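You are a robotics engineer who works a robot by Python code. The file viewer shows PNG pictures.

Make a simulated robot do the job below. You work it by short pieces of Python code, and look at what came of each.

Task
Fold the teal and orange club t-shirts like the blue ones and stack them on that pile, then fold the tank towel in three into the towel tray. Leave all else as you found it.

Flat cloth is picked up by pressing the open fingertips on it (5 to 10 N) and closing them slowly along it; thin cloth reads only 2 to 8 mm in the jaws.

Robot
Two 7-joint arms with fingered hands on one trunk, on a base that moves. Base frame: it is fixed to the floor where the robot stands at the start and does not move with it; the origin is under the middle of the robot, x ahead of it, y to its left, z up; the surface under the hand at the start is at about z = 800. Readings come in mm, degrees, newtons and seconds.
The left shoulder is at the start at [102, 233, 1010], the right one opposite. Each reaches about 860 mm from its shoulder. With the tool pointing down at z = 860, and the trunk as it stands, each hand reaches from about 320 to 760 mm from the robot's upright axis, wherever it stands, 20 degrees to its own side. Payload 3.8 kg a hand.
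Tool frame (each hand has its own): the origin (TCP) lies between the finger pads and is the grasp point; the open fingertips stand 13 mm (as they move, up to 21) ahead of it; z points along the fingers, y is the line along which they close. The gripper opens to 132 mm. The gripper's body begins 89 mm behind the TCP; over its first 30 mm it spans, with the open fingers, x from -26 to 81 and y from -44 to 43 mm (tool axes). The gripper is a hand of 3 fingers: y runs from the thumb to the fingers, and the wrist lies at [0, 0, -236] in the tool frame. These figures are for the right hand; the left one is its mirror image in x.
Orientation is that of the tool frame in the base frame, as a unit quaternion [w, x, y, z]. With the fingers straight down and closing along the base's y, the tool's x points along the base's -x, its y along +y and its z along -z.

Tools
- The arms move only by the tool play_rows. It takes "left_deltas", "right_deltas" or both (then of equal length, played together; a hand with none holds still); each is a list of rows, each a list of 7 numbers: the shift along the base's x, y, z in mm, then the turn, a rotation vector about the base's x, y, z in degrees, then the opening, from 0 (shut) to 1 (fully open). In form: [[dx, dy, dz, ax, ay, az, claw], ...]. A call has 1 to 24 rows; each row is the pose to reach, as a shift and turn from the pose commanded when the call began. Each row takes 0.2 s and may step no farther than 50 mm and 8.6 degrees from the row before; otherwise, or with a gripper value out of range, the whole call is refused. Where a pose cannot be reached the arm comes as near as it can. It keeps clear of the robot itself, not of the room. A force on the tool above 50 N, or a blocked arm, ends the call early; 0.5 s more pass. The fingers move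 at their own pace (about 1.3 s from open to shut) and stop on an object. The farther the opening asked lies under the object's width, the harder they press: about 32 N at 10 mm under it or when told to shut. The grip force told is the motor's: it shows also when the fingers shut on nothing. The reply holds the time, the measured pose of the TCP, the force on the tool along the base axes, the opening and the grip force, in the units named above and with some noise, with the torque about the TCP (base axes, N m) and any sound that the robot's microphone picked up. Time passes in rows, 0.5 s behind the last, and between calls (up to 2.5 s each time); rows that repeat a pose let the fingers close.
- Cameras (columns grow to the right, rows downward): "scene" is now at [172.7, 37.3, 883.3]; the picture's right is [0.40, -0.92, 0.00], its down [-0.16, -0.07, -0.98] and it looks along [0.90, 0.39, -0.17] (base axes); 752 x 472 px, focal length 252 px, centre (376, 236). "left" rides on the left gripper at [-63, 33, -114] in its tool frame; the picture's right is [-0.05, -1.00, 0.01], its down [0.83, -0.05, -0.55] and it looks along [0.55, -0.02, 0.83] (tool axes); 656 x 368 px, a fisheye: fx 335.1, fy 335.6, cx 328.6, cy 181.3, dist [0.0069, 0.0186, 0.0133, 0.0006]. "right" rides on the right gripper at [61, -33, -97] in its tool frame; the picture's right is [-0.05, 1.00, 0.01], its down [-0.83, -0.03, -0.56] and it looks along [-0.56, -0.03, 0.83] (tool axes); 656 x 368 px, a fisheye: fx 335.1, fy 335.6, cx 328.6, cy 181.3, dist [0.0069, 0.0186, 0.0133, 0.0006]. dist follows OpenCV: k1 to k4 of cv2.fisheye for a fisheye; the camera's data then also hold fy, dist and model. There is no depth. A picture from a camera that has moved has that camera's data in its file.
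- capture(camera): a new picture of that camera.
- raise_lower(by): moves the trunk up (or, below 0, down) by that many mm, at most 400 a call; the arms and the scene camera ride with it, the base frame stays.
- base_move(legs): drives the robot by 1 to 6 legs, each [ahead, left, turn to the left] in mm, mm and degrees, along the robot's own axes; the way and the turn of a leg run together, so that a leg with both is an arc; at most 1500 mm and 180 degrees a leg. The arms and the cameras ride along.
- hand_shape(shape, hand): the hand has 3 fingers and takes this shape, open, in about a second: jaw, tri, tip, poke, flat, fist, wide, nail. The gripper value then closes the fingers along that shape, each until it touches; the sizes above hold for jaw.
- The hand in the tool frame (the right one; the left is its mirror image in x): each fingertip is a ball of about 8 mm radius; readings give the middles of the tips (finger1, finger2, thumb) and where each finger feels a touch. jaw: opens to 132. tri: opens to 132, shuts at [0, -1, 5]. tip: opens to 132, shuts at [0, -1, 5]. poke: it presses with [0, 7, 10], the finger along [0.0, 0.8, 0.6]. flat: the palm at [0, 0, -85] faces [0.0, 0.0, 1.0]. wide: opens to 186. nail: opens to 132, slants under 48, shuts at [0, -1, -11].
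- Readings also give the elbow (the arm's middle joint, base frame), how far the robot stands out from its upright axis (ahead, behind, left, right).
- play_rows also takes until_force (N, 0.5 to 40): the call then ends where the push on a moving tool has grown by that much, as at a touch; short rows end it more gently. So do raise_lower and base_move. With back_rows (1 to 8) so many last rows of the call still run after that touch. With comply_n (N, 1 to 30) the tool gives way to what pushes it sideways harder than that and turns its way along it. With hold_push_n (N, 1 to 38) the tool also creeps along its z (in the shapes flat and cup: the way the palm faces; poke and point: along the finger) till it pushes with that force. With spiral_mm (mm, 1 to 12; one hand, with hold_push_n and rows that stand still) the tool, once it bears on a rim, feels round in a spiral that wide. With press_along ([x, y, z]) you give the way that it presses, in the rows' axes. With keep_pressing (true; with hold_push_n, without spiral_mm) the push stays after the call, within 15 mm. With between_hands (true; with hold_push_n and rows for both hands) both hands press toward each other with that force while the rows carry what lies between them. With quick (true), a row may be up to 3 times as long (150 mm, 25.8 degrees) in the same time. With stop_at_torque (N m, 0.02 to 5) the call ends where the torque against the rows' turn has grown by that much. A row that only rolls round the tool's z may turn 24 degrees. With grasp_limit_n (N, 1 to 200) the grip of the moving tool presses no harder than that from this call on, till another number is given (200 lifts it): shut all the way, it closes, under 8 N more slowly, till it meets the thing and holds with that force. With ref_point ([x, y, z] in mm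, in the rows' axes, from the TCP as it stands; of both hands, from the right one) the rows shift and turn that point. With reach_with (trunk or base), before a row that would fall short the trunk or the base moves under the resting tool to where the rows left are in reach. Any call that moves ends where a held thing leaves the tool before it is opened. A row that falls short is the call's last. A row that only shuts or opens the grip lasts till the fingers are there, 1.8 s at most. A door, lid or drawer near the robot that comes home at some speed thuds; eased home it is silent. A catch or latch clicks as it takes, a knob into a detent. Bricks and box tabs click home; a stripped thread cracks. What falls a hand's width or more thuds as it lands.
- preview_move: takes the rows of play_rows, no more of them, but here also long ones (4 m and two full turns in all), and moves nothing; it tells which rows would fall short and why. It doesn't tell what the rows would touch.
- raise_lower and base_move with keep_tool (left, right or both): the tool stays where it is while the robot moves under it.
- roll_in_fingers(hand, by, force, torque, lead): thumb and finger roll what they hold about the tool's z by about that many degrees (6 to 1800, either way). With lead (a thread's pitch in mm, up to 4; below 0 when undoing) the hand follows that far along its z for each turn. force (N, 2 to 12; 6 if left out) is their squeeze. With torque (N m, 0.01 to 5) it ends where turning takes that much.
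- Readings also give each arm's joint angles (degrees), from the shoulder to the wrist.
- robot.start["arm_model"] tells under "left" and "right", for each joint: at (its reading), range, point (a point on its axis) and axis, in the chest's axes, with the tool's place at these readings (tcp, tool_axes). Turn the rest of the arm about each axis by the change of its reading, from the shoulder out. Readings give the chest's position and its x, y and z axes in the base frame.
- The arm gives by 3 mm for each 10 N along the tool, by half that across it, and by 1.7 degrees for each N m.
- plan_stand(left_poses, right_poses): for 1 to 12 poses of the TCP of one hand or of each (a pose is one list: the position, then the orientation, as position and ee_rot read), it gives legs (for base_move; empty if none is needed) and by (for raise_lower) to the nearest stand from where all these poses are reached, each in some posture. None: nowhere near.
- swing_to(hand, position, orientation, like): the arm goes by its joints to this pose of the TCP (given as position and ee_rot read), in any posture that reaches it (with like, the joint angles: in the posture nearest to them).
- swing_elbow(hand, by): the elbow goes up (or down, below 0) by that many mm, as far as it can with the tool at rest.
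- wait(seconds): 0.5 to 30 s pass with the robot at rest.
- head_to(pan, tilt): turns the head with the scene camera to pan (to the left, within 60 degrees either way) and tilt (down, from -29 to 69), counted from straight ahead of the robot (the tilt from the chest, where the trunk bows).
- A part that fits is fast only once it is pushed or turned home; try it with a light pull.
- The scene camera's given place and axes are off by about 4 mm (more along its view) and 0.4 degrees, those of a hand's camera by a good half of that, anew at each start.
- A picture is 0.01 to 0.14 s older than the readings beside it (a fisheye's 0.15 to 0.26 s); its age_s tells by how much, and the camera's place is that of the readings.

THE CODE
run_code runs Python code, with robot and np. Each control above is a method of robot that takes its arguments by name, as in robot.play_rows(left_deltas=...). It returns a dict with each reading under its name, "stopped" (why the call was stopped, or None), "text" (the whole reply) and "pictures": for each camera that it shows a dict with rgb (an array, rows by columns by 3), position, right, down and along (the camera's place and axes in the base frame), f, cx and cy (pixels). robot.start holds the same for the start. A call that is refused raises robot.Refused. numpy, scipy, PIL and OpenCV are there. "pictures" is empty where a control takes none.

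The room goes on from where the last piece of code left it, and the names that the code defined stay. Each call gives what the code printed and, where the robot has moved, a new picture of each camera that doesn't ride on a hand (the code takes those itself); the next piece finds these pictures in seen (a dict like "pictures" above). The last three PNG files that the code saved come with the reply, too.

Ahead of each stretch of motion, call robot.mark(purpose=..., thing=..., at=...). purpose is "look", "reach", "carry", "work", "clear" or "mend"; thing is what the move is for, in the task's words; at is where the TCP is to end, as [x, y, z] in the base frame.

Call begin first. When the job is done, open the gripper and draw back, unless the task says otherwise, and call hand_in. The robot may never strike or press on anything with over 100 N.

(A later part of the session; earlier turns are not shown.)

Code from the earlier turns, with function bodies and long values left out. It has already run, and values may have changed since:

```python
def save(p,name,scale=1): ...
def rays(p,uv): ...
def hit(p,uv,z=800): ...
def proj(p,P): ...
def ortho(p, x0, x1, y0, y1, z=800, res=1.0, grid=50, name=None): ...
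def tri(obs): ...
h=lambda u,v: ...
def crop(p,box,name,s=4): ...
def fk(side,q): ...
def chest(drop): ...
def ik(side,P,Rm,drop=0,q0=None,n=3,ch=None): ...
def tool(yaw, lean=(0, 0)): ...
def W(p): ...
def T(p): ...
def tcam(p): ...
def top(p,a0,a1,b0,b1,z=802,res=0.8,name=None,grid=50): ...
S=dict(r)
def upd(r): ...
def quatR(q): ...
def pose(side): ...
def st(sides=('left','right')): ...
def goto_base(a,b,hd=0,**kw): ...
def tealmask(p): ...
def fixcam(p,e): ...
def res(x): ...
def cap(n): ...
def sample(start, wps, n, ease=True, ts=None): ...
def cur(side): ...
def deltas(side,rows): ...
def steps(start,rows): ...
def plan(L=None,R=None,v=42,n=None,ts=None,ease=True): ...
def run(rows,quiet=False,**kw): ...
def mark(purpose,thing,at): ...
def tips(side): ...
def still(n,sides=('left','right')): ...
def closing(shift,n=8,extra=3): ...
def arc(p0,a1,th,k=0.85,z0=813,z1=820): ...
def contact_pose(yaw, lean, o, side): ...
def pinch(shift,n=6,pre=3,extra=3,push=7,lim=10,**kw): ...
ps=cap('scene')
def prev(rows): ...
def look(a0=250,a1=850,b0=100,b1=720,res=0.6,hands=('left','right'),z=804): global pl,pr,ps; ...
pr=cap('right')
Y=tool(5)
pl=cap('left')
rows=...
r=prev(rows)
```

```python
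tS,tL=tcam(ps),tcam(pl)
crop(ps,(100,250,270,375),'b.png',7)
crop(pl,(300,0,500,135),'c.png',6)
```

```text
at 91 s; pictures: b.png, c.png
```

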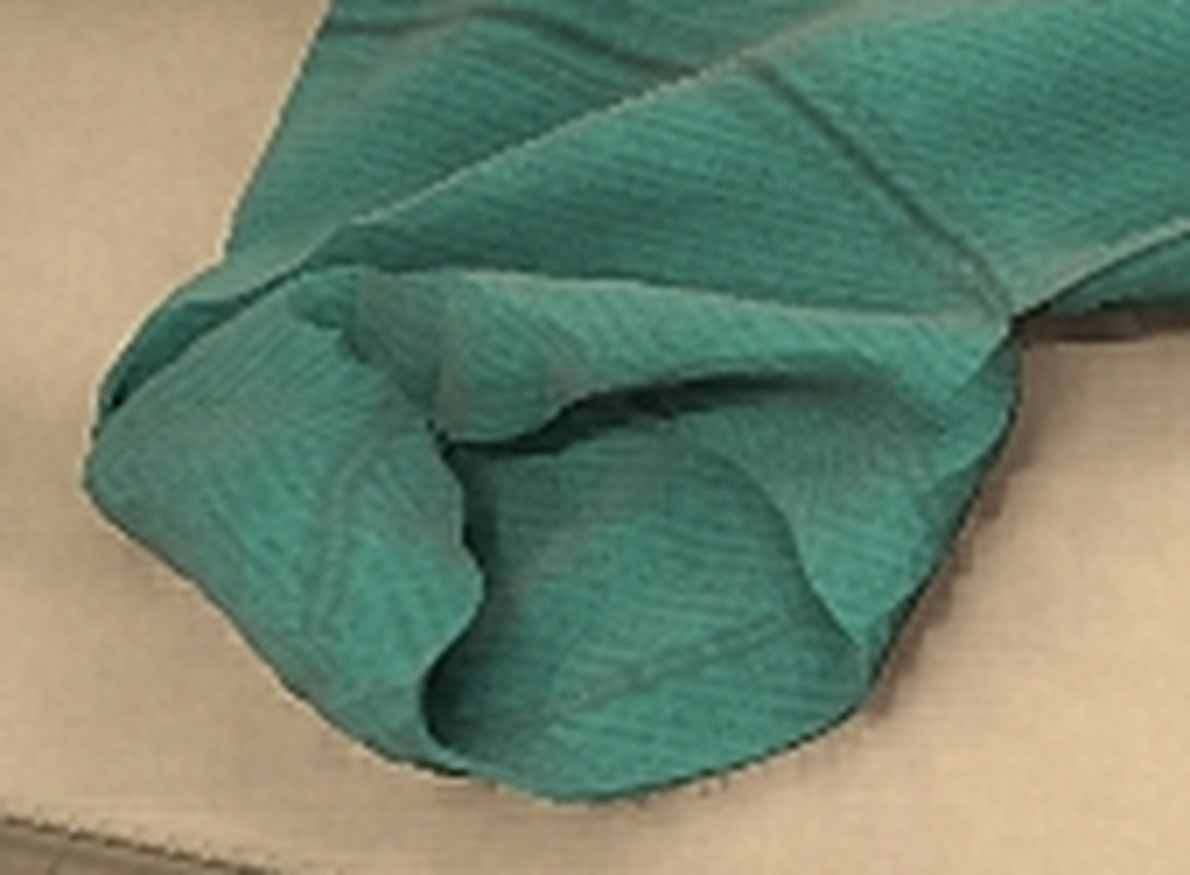

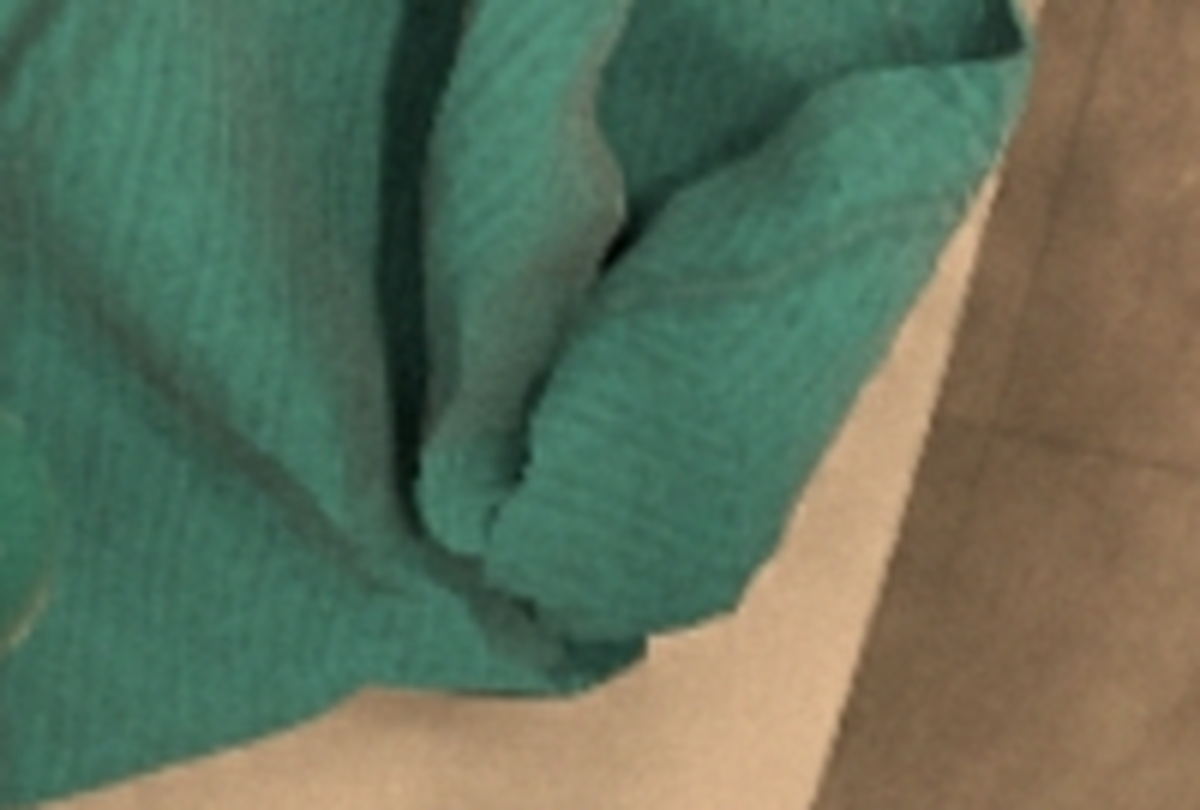

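```python
sc=lambda u,v:(100+u/7,250+v/7); lc=lambda u,v:(300+u/6,v/6)
for s_,l_ in (((480,590),(820,85)),((440,430),(620,240)),((425,705),(1025,50)),((290,290),(490,540)),((88,470),(740,610))): print(tri([(tS,sc(*s_)),(tL,lc(*l_))]))
for yaw,ln in ((90,-10),(90,0),(60,-10),(120,-10)):
    rows=plan(L=[([238,556,870],tool(yaw,(ln,0)),36),([234,552,820],tool(yaw,(ln,0)),36)]); prev(rows)
```

```text
(array([222.4, 542.8, 820.1]), [1.3, 1.3])
(array([238. , 559.1, 821.3]), [1.4, 1.4])
(array([209.2, 534.8, 828. ]), [1.9, 1.9])
(array([248.2, 583. , 829.2]), [2.7, 2.7])
(array([224.7, 586.2, 831.7]), [2.1, 2.1])
preview 15 rows: every row is in reach
preview 15 rows: left hand would fall short: row 11, 12, 13, 14 (row 11: joint 4, 6 at its end (1 is at the shoulder); short by 4.0 mm and 4.0 degrees; another posture of the arm reaches the last pose; with reach_with the robot looks for a place from which the rows are in reach)
preview 10 rows: every row is in reach
preview 20 rows: every row is in reach
at 91 s; pictures: scene
```

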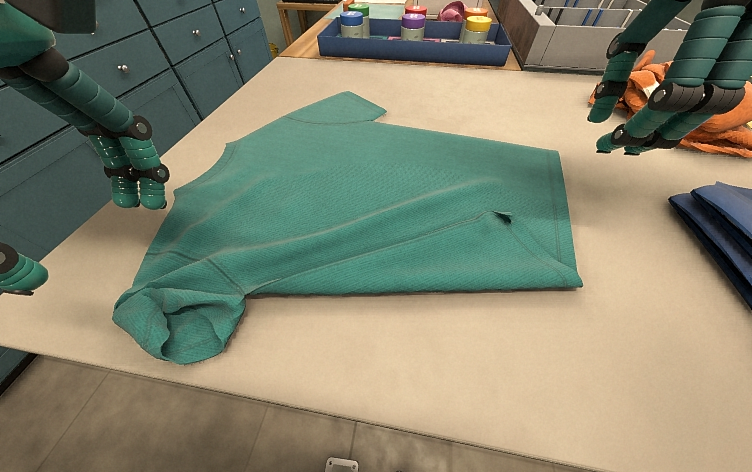

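```python
mark('mend','teal t-shirt: pinch the near cuff at its tip',[231,561,822])
Y=tool(5,(-10,0))
rows=plan(L=[([234,563,855],Y,48),([231,561,822],Y,46)],v=30); r=prev(rows)
if 'every row is in reach' in r['text']:
    run(rows,quiet=True); pl=cap('left'); save(pl,'b.png',2)
    run(closing({'left':[0,0,0]},n=6,extra=3),grasp_limit_n=15); print(S['left_fingertips'])
    pl=cap('left'); save(pl,'left.png',2)
```

```text
preview 4 rows: every row is in reach
left joints allow a turn about the tool's z of: [80.0, -270.0]
left joints allow a turn about the tool's z of: [80.0, -270.0]
t 95.0 stopped None base [-29.0, 357.4, 4.4]
left [231.3 560.8 821.8] yaw 5.0 z [-0.17  0.   -0.98] F [-0.3 -0.1  0. ] open 9.1 grip 14.5 q [68, 68, -86, 137, -105, 74, -90]
[[-11.8, 9.6, 3.4], [12.0, 9.3, 3.6], [0.1, -7.7, 1.6]]
at 95 s; pictures: scene, b.png, left.png
```

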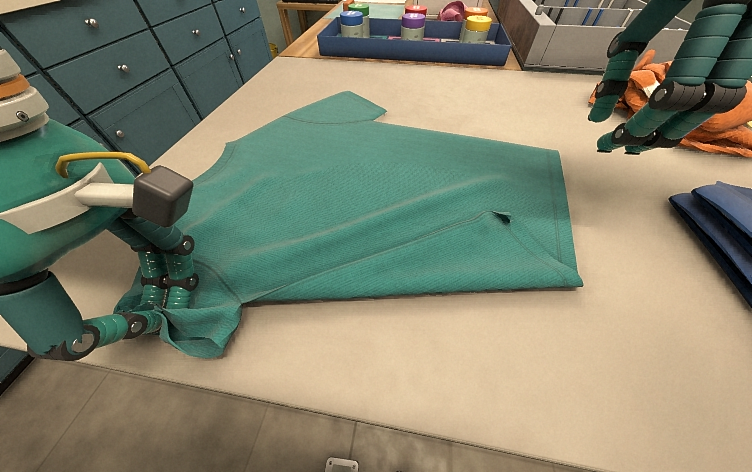

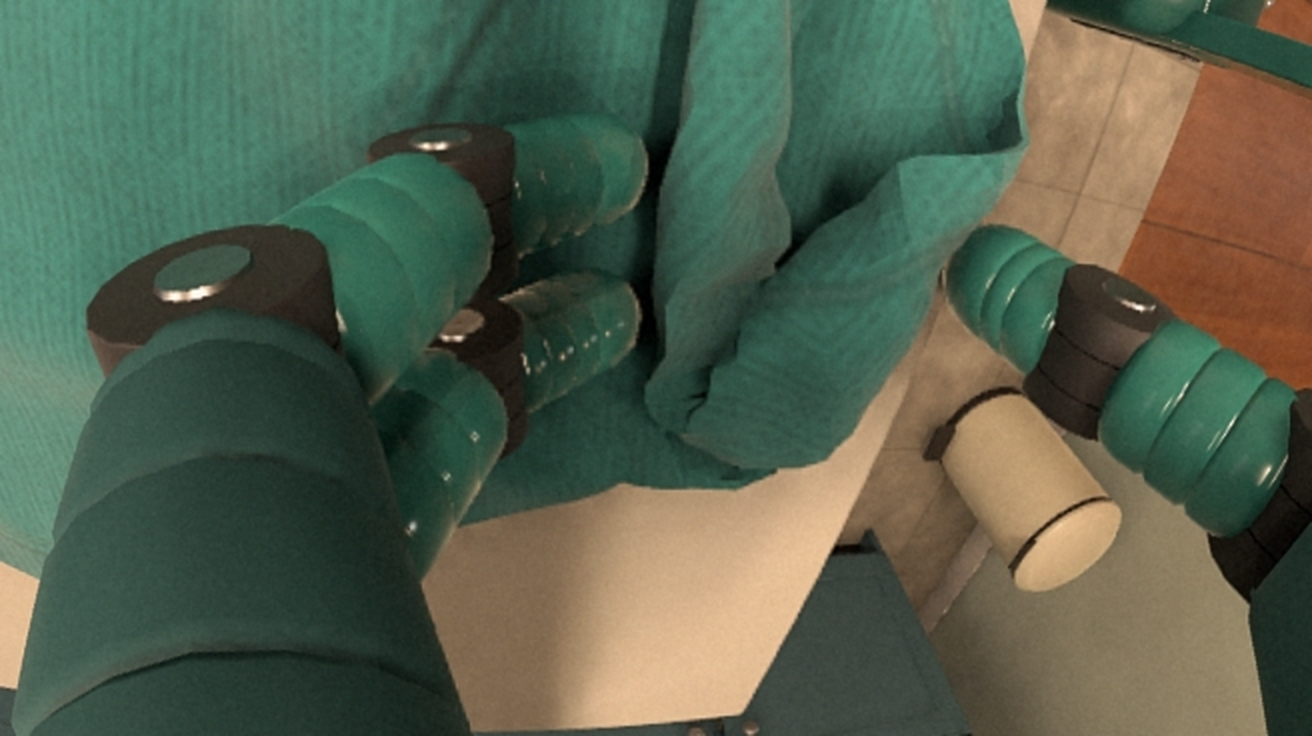

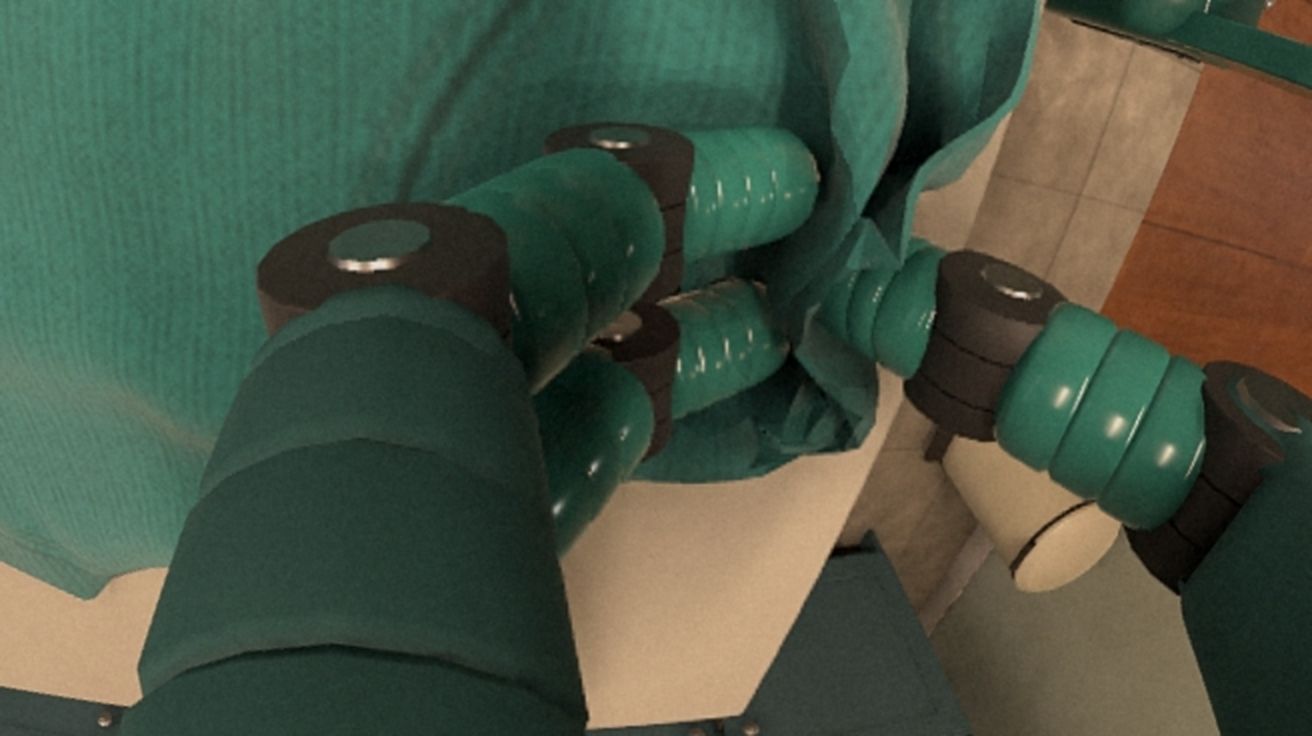

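```python
mark('work','teal t-shirt: fold the near sleeve in',[455,535,835])
rows=plan(L=[([226,568,865],tool(5,(-12,0)),0),([268,562,912],tool(5,(-10,0)),0),([328,553,932],tool(0,(-12,0)),0)],v=30); r=prev(rows)
if 'every row is in reach' in r['text']:
    run(rows); look(a0=170,a1=800,hands=('left','right'))
```

```text
preview 8 rows: every row is in reach
left joints allow a turn about the tool's z of: [60.0, -280.0]
t 97.1 stopped None base [-29.0, 357.4, 4.4]
left [328.1 553.3 931.6] yaw 0.1 z [-0.2   0.01 -0.98] F [-0.5 -0.2 -0.2] open 6.4 grip 15.3 q [82, 68, -76, 122, -80, 85, -109]
at 97 s; pictures: scene, left.png, right.png, a.png
```

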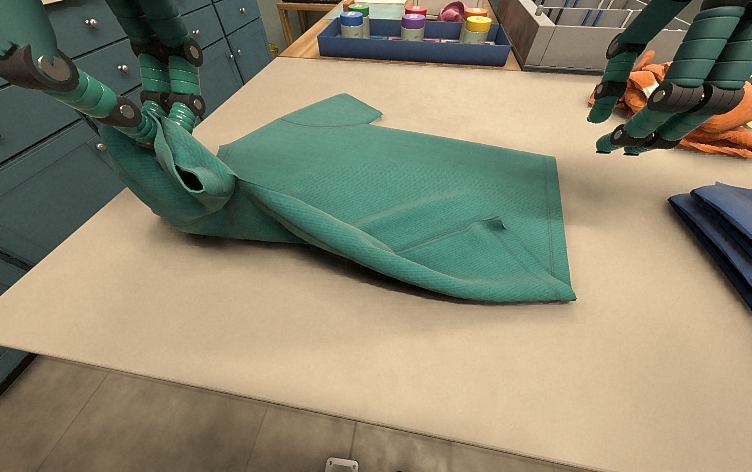

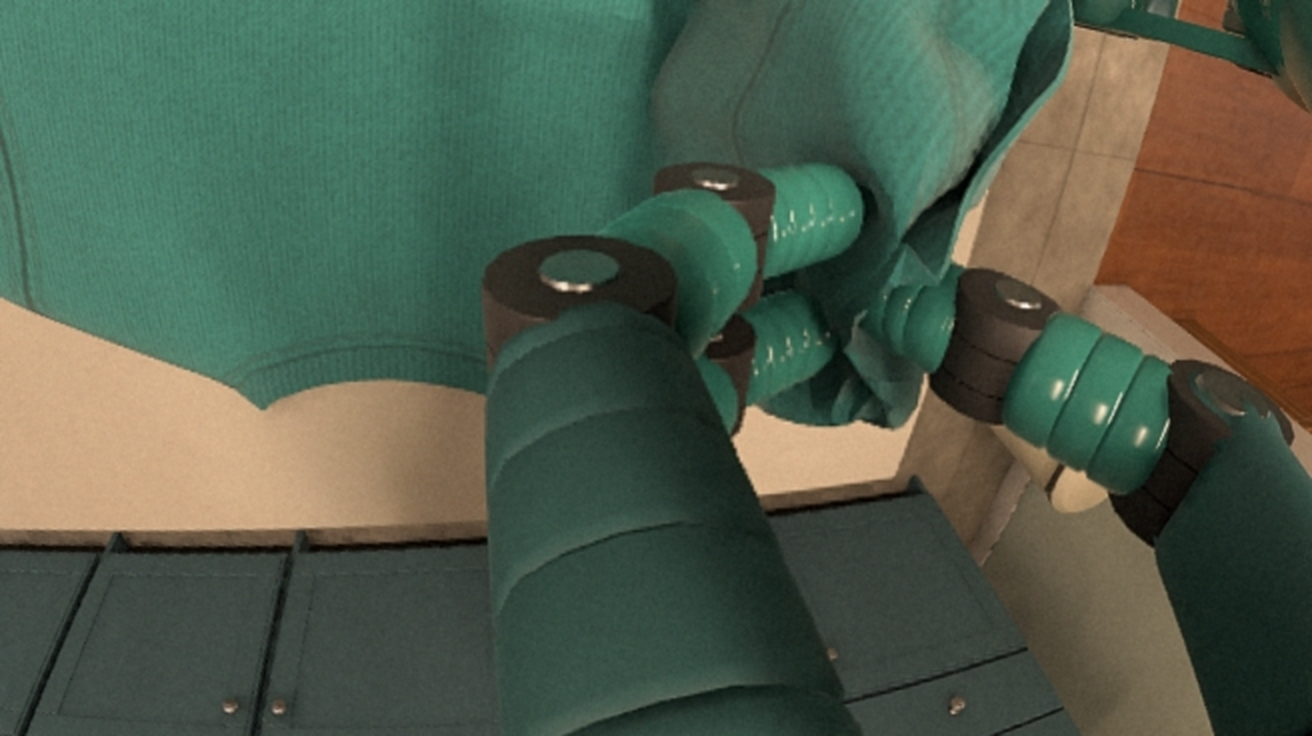

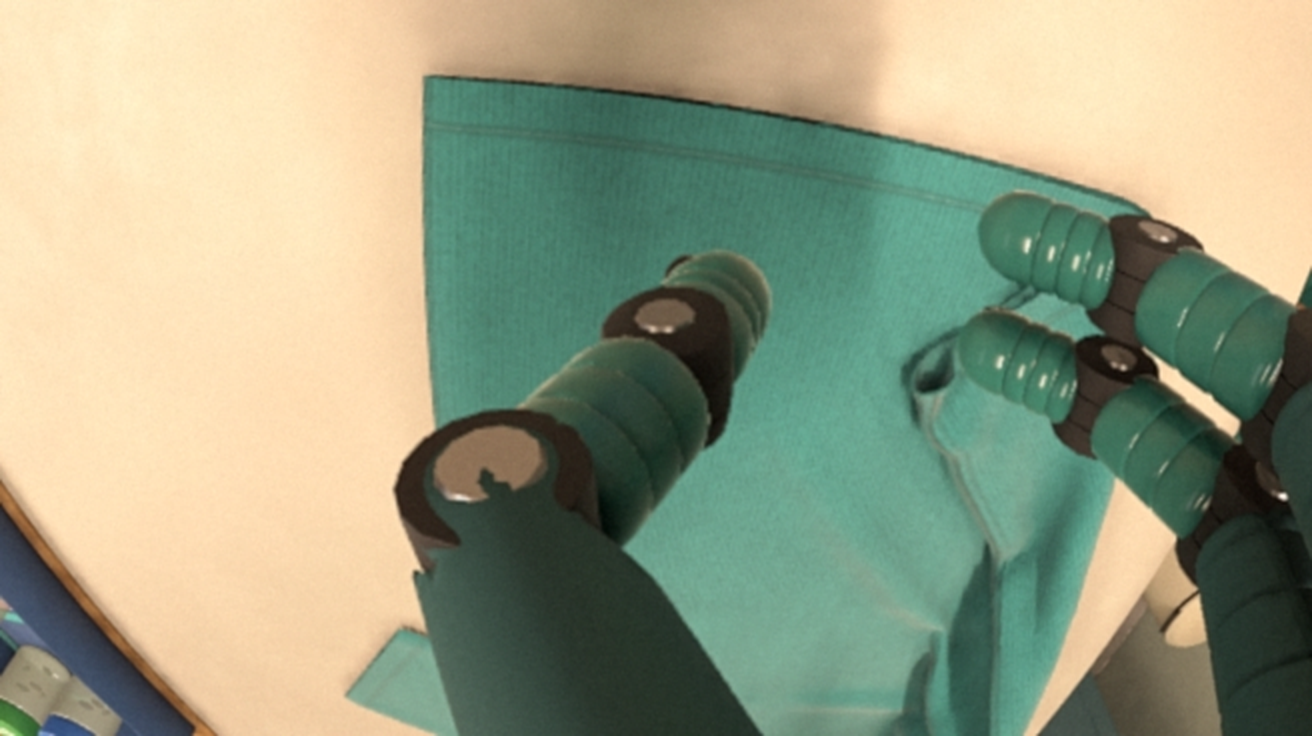

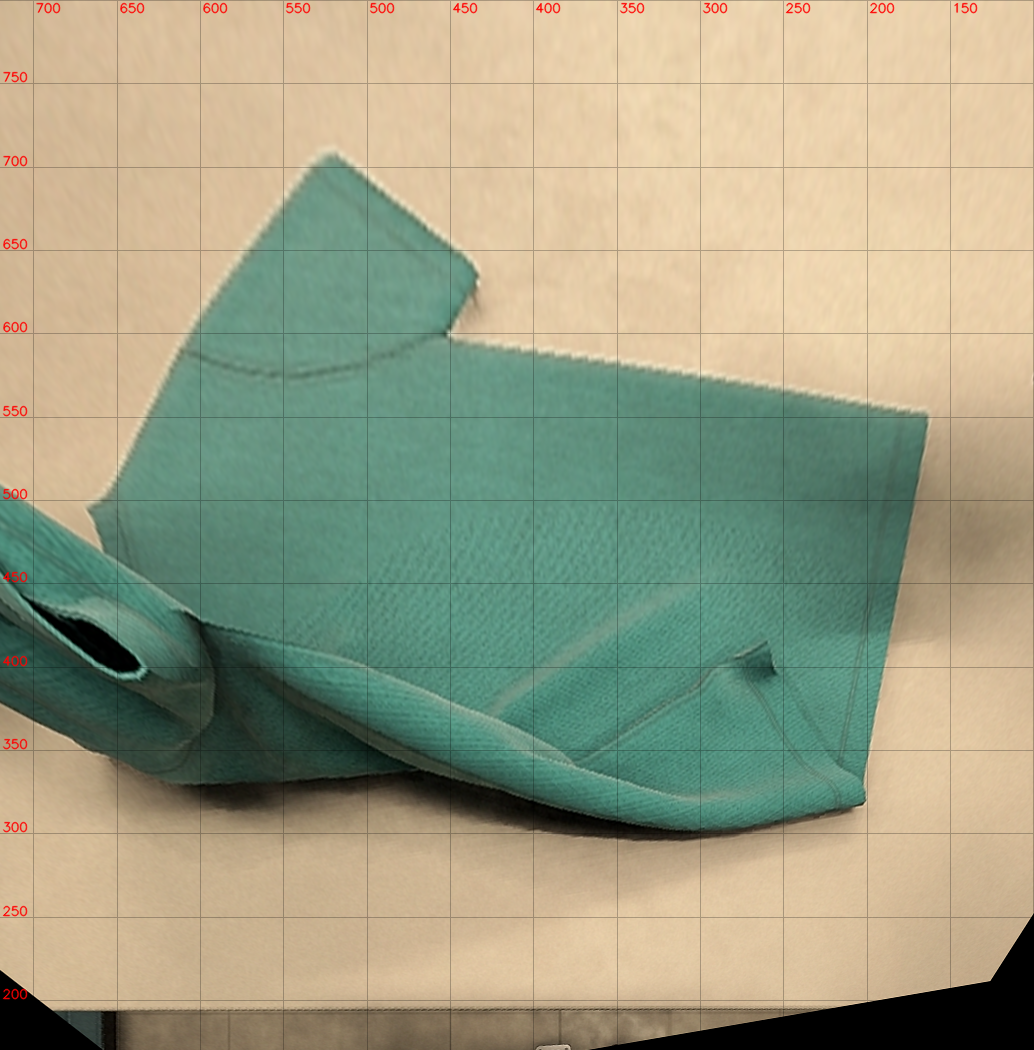

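```python
tS,tR=tcam(ps),tcam(pr)
crop(ps,(450,190,590,310),'b.png',7); crop(pr,(420,120,560,240),'c.png',7)
print(tri([(tS,(498,217)),(tR,h(912,372))]),tri([(tS,(504,228)),(tR,h(955,345))]))
```

```text
(array([399.9, 265.3, 815.9]), [1.6, 1.6]) (array([385.4, 258.1, 813.4]), [3.6, 3.6])
at 97 s; pictures: b.png, c.png
```

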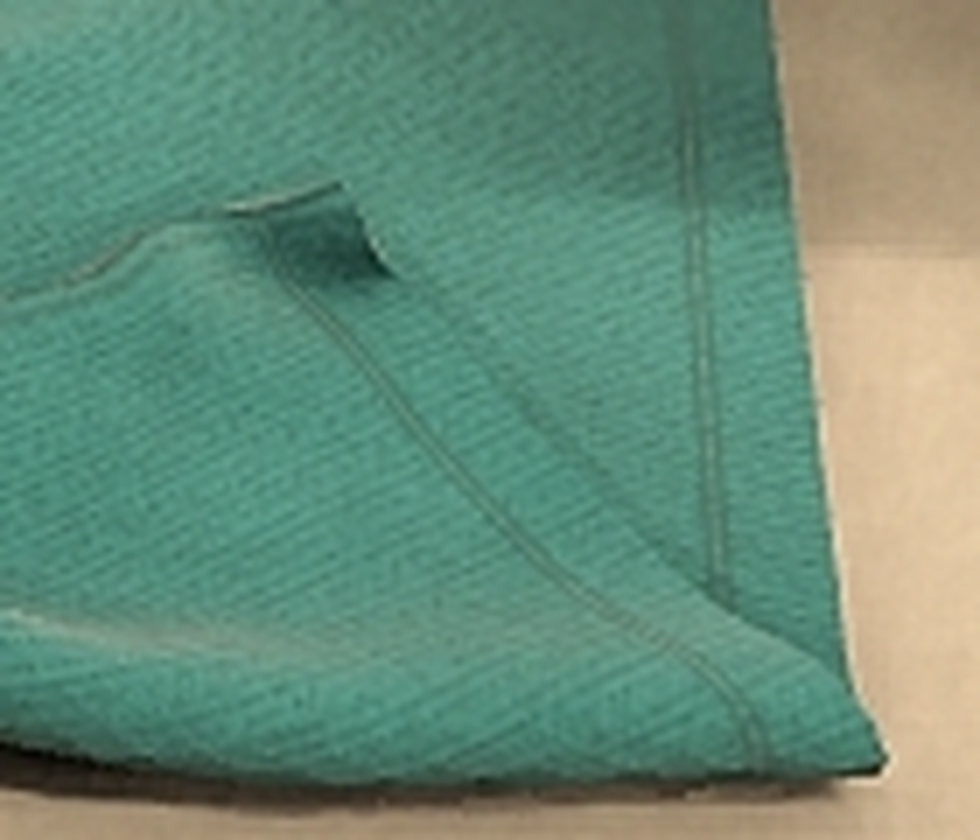

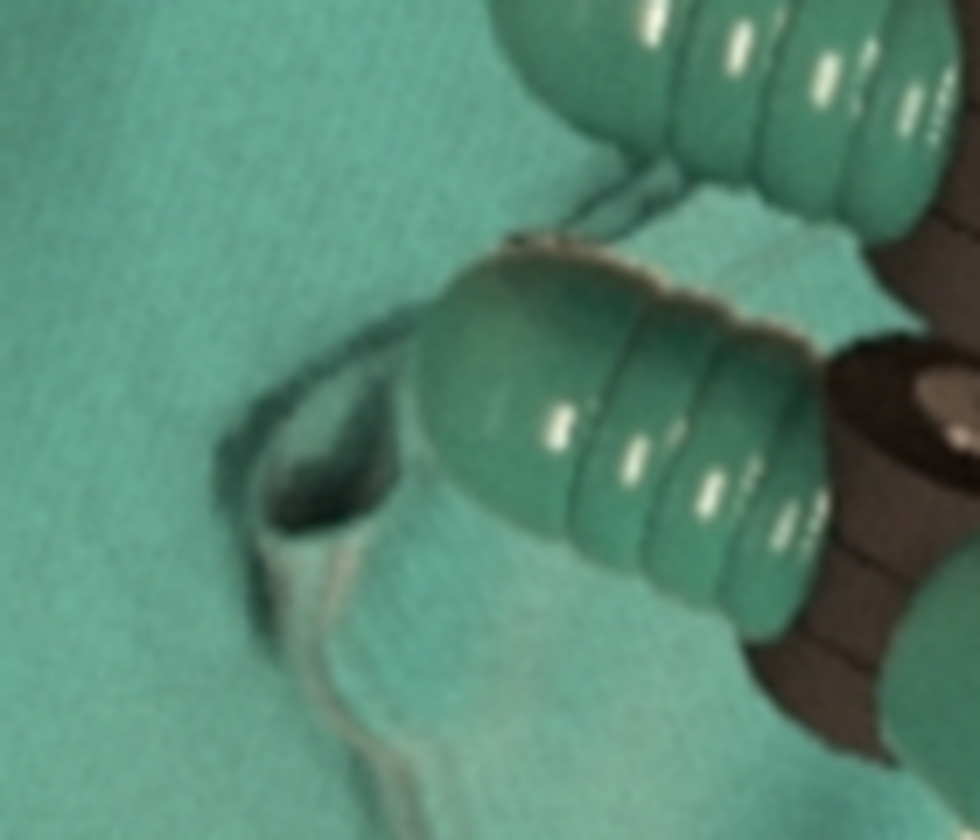

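```python
mark('mend','teal t-shirt: pinch the near hem corner',[391,269,820])
Y=tool(180)
run(plan(R=[([398,262,855],Y,32),([391,269,820],Y,30)],v=30),quiet=True); pr=cap('right'); save(pr,'b.png',2)
run(closing({'right':[0,0,0]},n=5,extra=3),grasp_limit_n=15); print(S['right_fingertips'])
pr=cap('right'); save(pr,'right.png',2)
```

```text
right joints allow a turn about the tool's z of: [290.0, -70.0]
right joints allow a turn about the tool's z of: [290.0, -70.0]
t 101.4 stopped None base [-29.0, 357.4, 4.4]
right [391.  269.  820.4] yaw 179.8 z [ 0.  0. -1.] F [-0.2 -0.8  0.8] open 3.4 grip 15.6 q [82, 44, -87, 108, 77, -73, -98]
[[12.7, 3.5, 1.5], [-11.9, 6.3, 3.3], [0.0, -4.6, 0.1]]
at 101 s; pictures: scene, b.png, right.png
```

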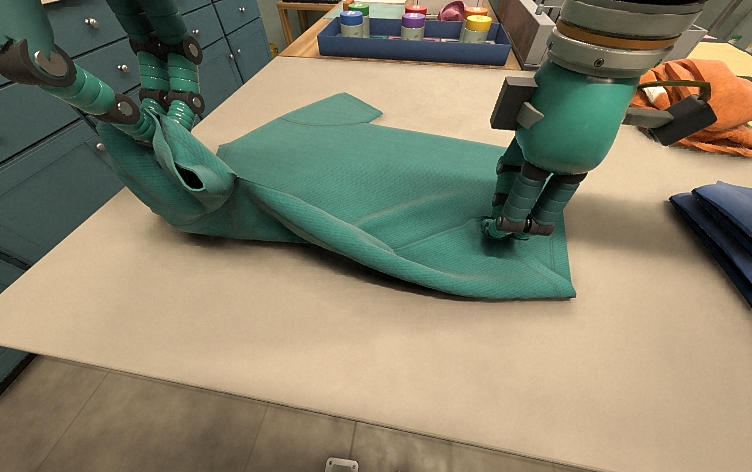

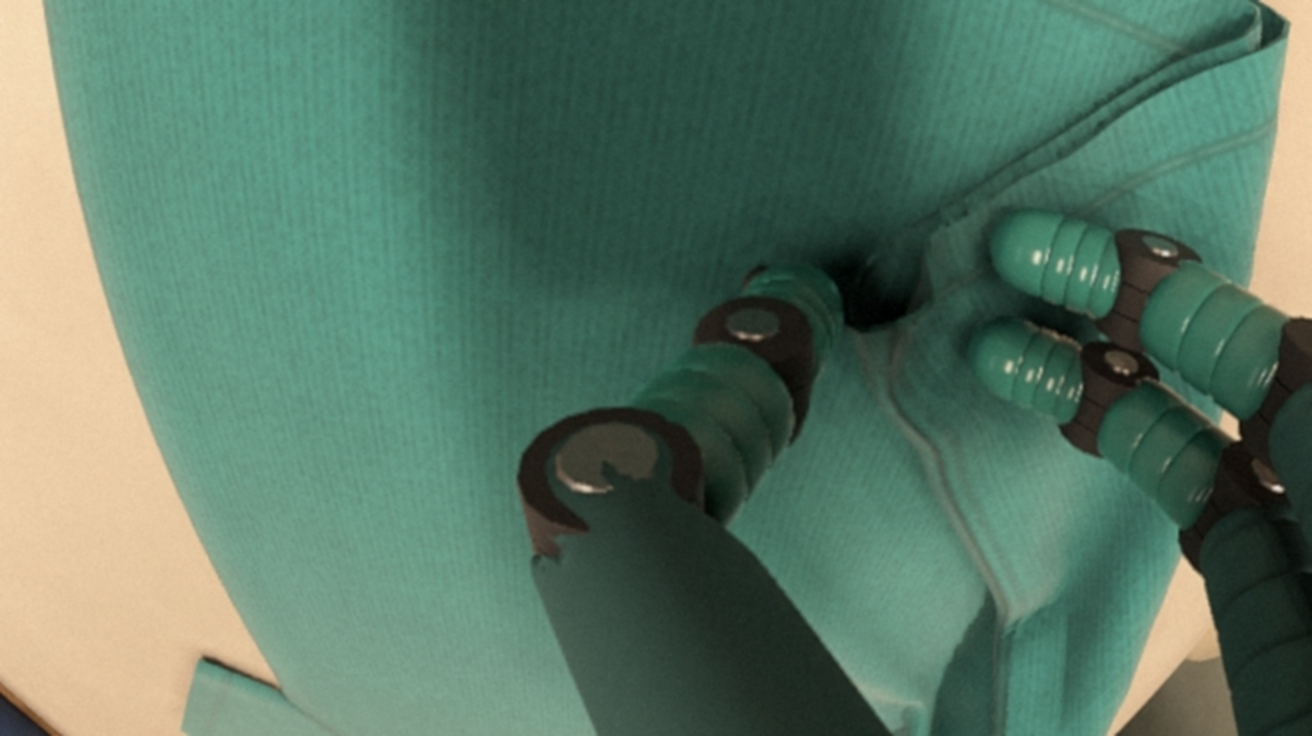

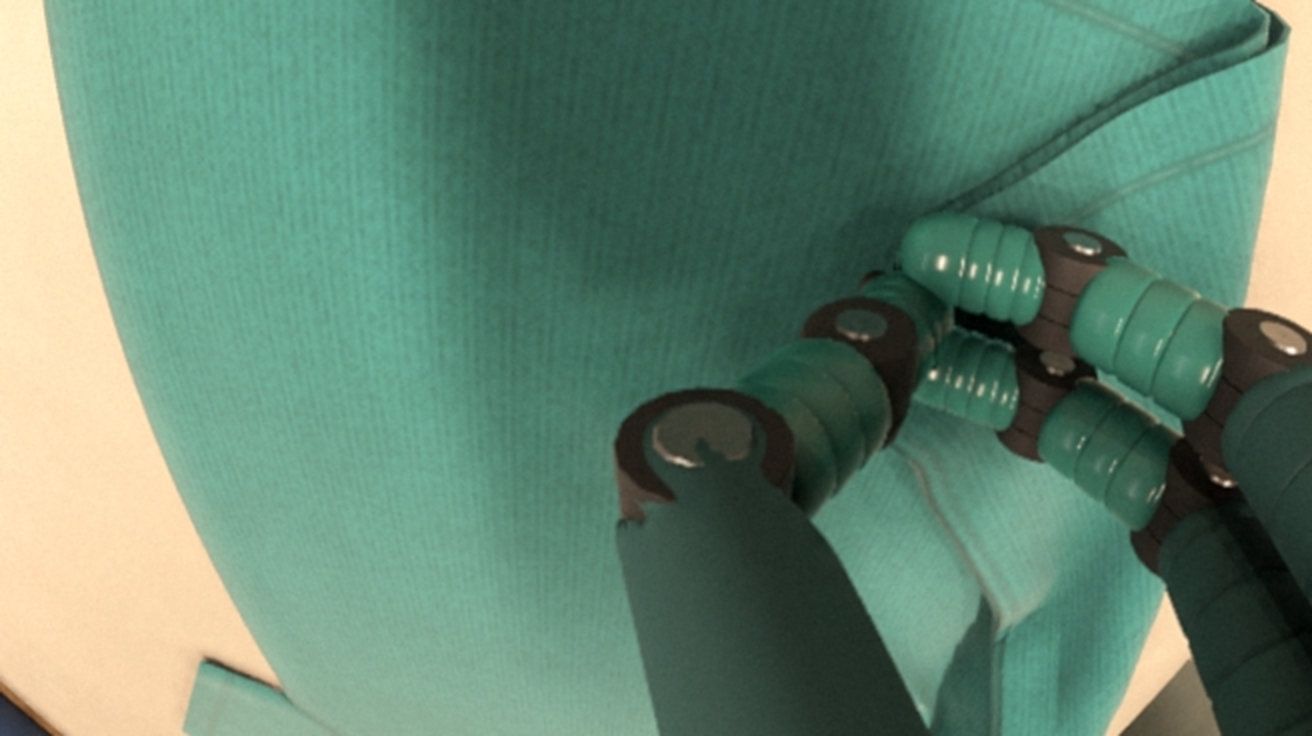

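```python
mark('mend','teal t-shirt: stand the near flap up on its line',[268,226,882])
rows=plan(R=[([368,258,862],Y,0),([315,238,888],Y,0),([268,226,882],tool(180,(3,0)),0)],L=[([326,553,930],tool(0,(-12,0)),0),([322,553,927],tool(0,(-12,0)),0),([314,553,922],tool(0,(-12,0)),0)],ts=[1,2.1,3],v=25); 
run(rows); look(a0=170,a1=800,hands=('left','right'))
```

```text
left joints allow a turn about the tool's z of: [60.0, -280.0]
right joints allow a turn about the tool's z of: [260.0, -100.0]
t 104.0 stopped None base [-29.0, 357.4, 4.4]
left [314.4 553.1 922.3] yaw 0.1 z [-0.21 -0.   -0.98] F [-0.3 -0.1 -1.1] open 6.4 grip 15.1 q [81, 69, -76, 125, -81, 83, -108]
right [267.3 226.5 882.2] yaw -179.8 z [ 0.05  0.01 -1.  ] F [-0.4 -1.   0.8] open 3.0 grip 15.0 q [84, 56, -86, 141, 73, -79, -76]
at 104 s; pictures: scene, left.png, right.png, a.png
```

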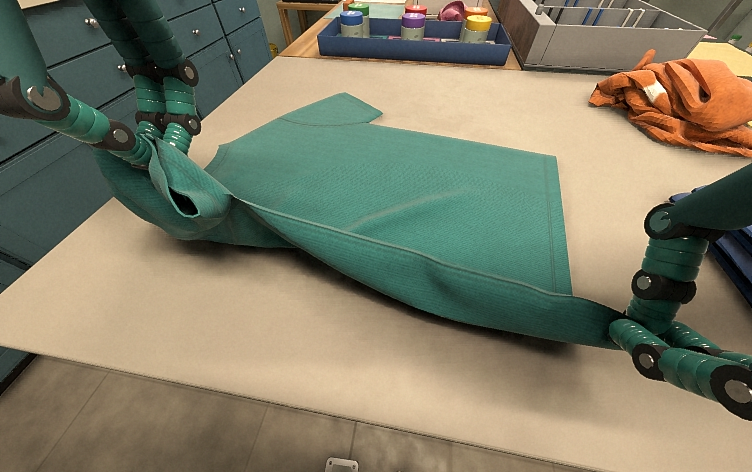

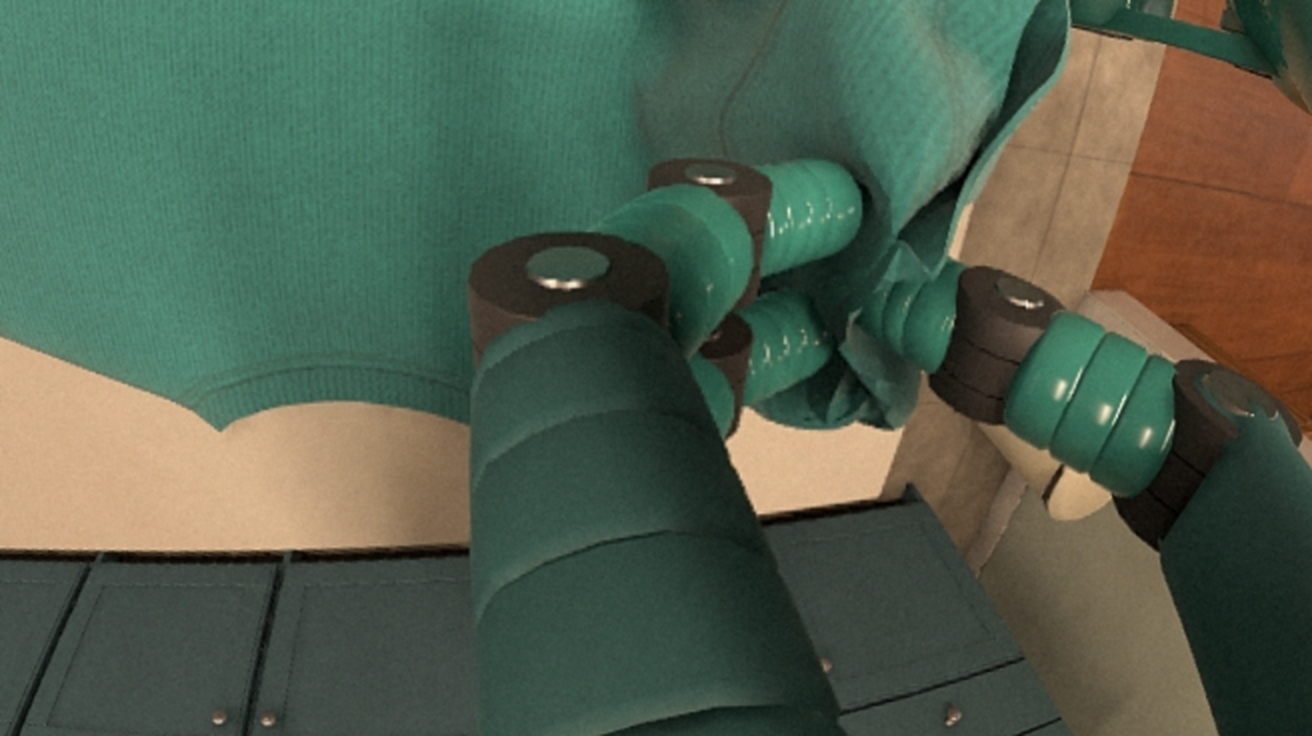

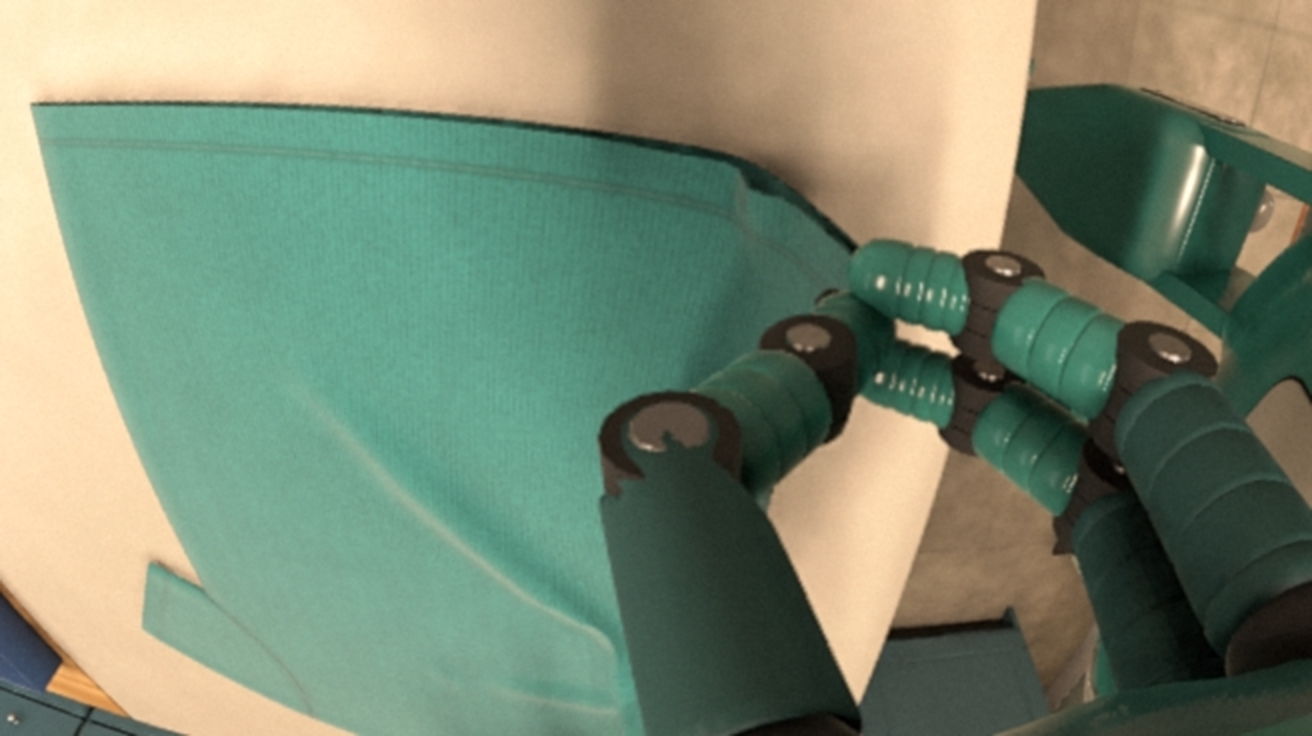

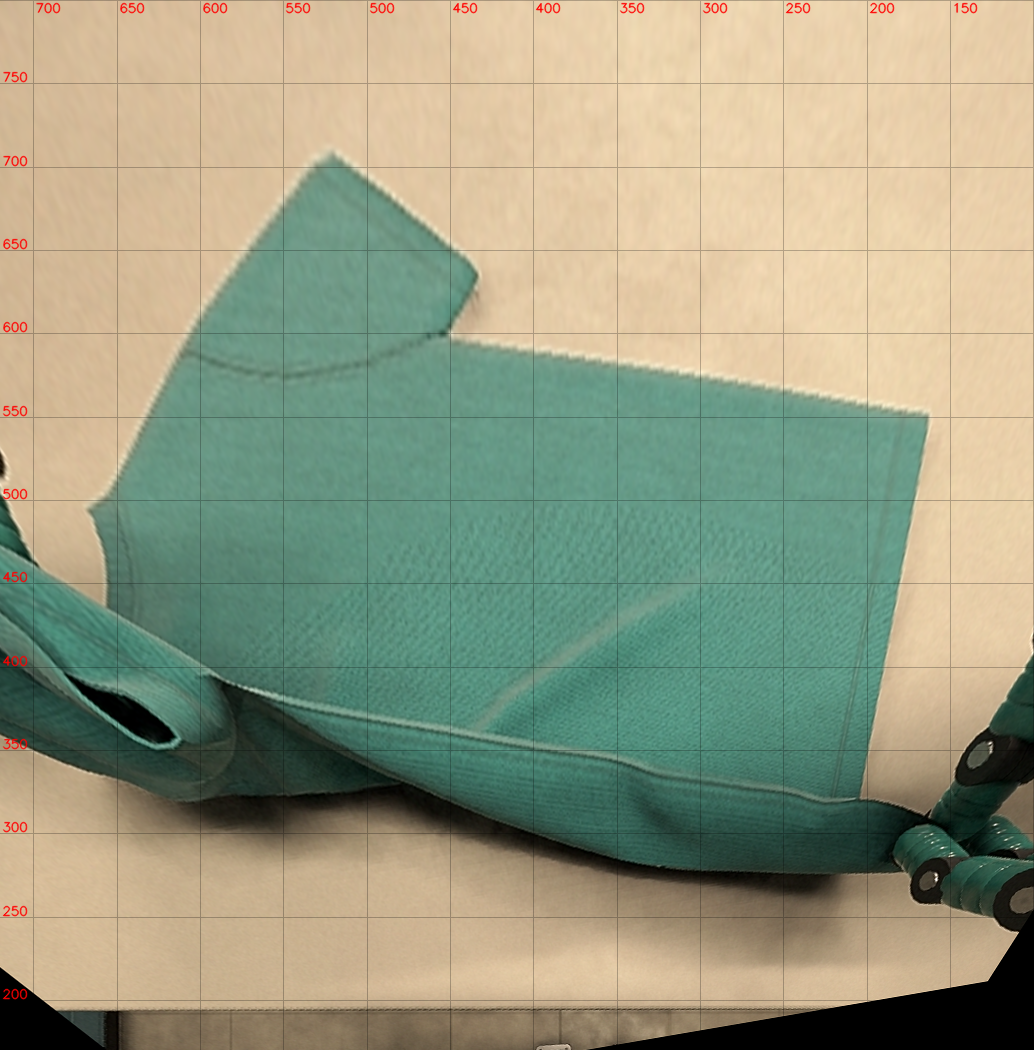

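```python
mark('work','teal t-shirt: fold the near side in',[412,538,836])
rows=plan(R=[([298,221,874],tool(176,(-10,0)),0),([328,216,855],tool(173,(-22,0)),0),([346,213,830],tool(171,(-30,0)),0)],L=[([352,547,906],tool(-3,(-20,0)),0),([390,541,874],tool(-6,(-32,0)),0),([412,538,838],tool(-9,(-40,0)),0)],ts=[1,2,3],v=22); r=prev(rows)
if 'every row is in reach' in r['text']:
    run(rows); look(a0=200,a1=760,hands=('left','right'))
```

```text
preview 9 rows: every row is in reach
left joints allow a turn about the tool's z of: [20.0, -340.0]
right joints allow a turn about the tool's z of: [320.0, -60.0]
t 106.5 stopped None base [-29.0, 357.4, 4.4]
left [411.4 537.8 837.7] yaw -12.1 z [-0.64  0.   -0.77] F [-0.4  0.1 -0.6] open 5.0 grip 15.0 q [77, 38, -81, 61, -70, 103, -151]
right [346.9 212.4 829.9] yaw 169.9 z [-0.5  -0.01 -0.87] F [ 1.  -0.3  0.7] open 3.0 grip 15.5 q [78, 46, -84, 92, 107, -86, -113]
at 107 s; pictures: scene, left.png, right.png, a.png
```

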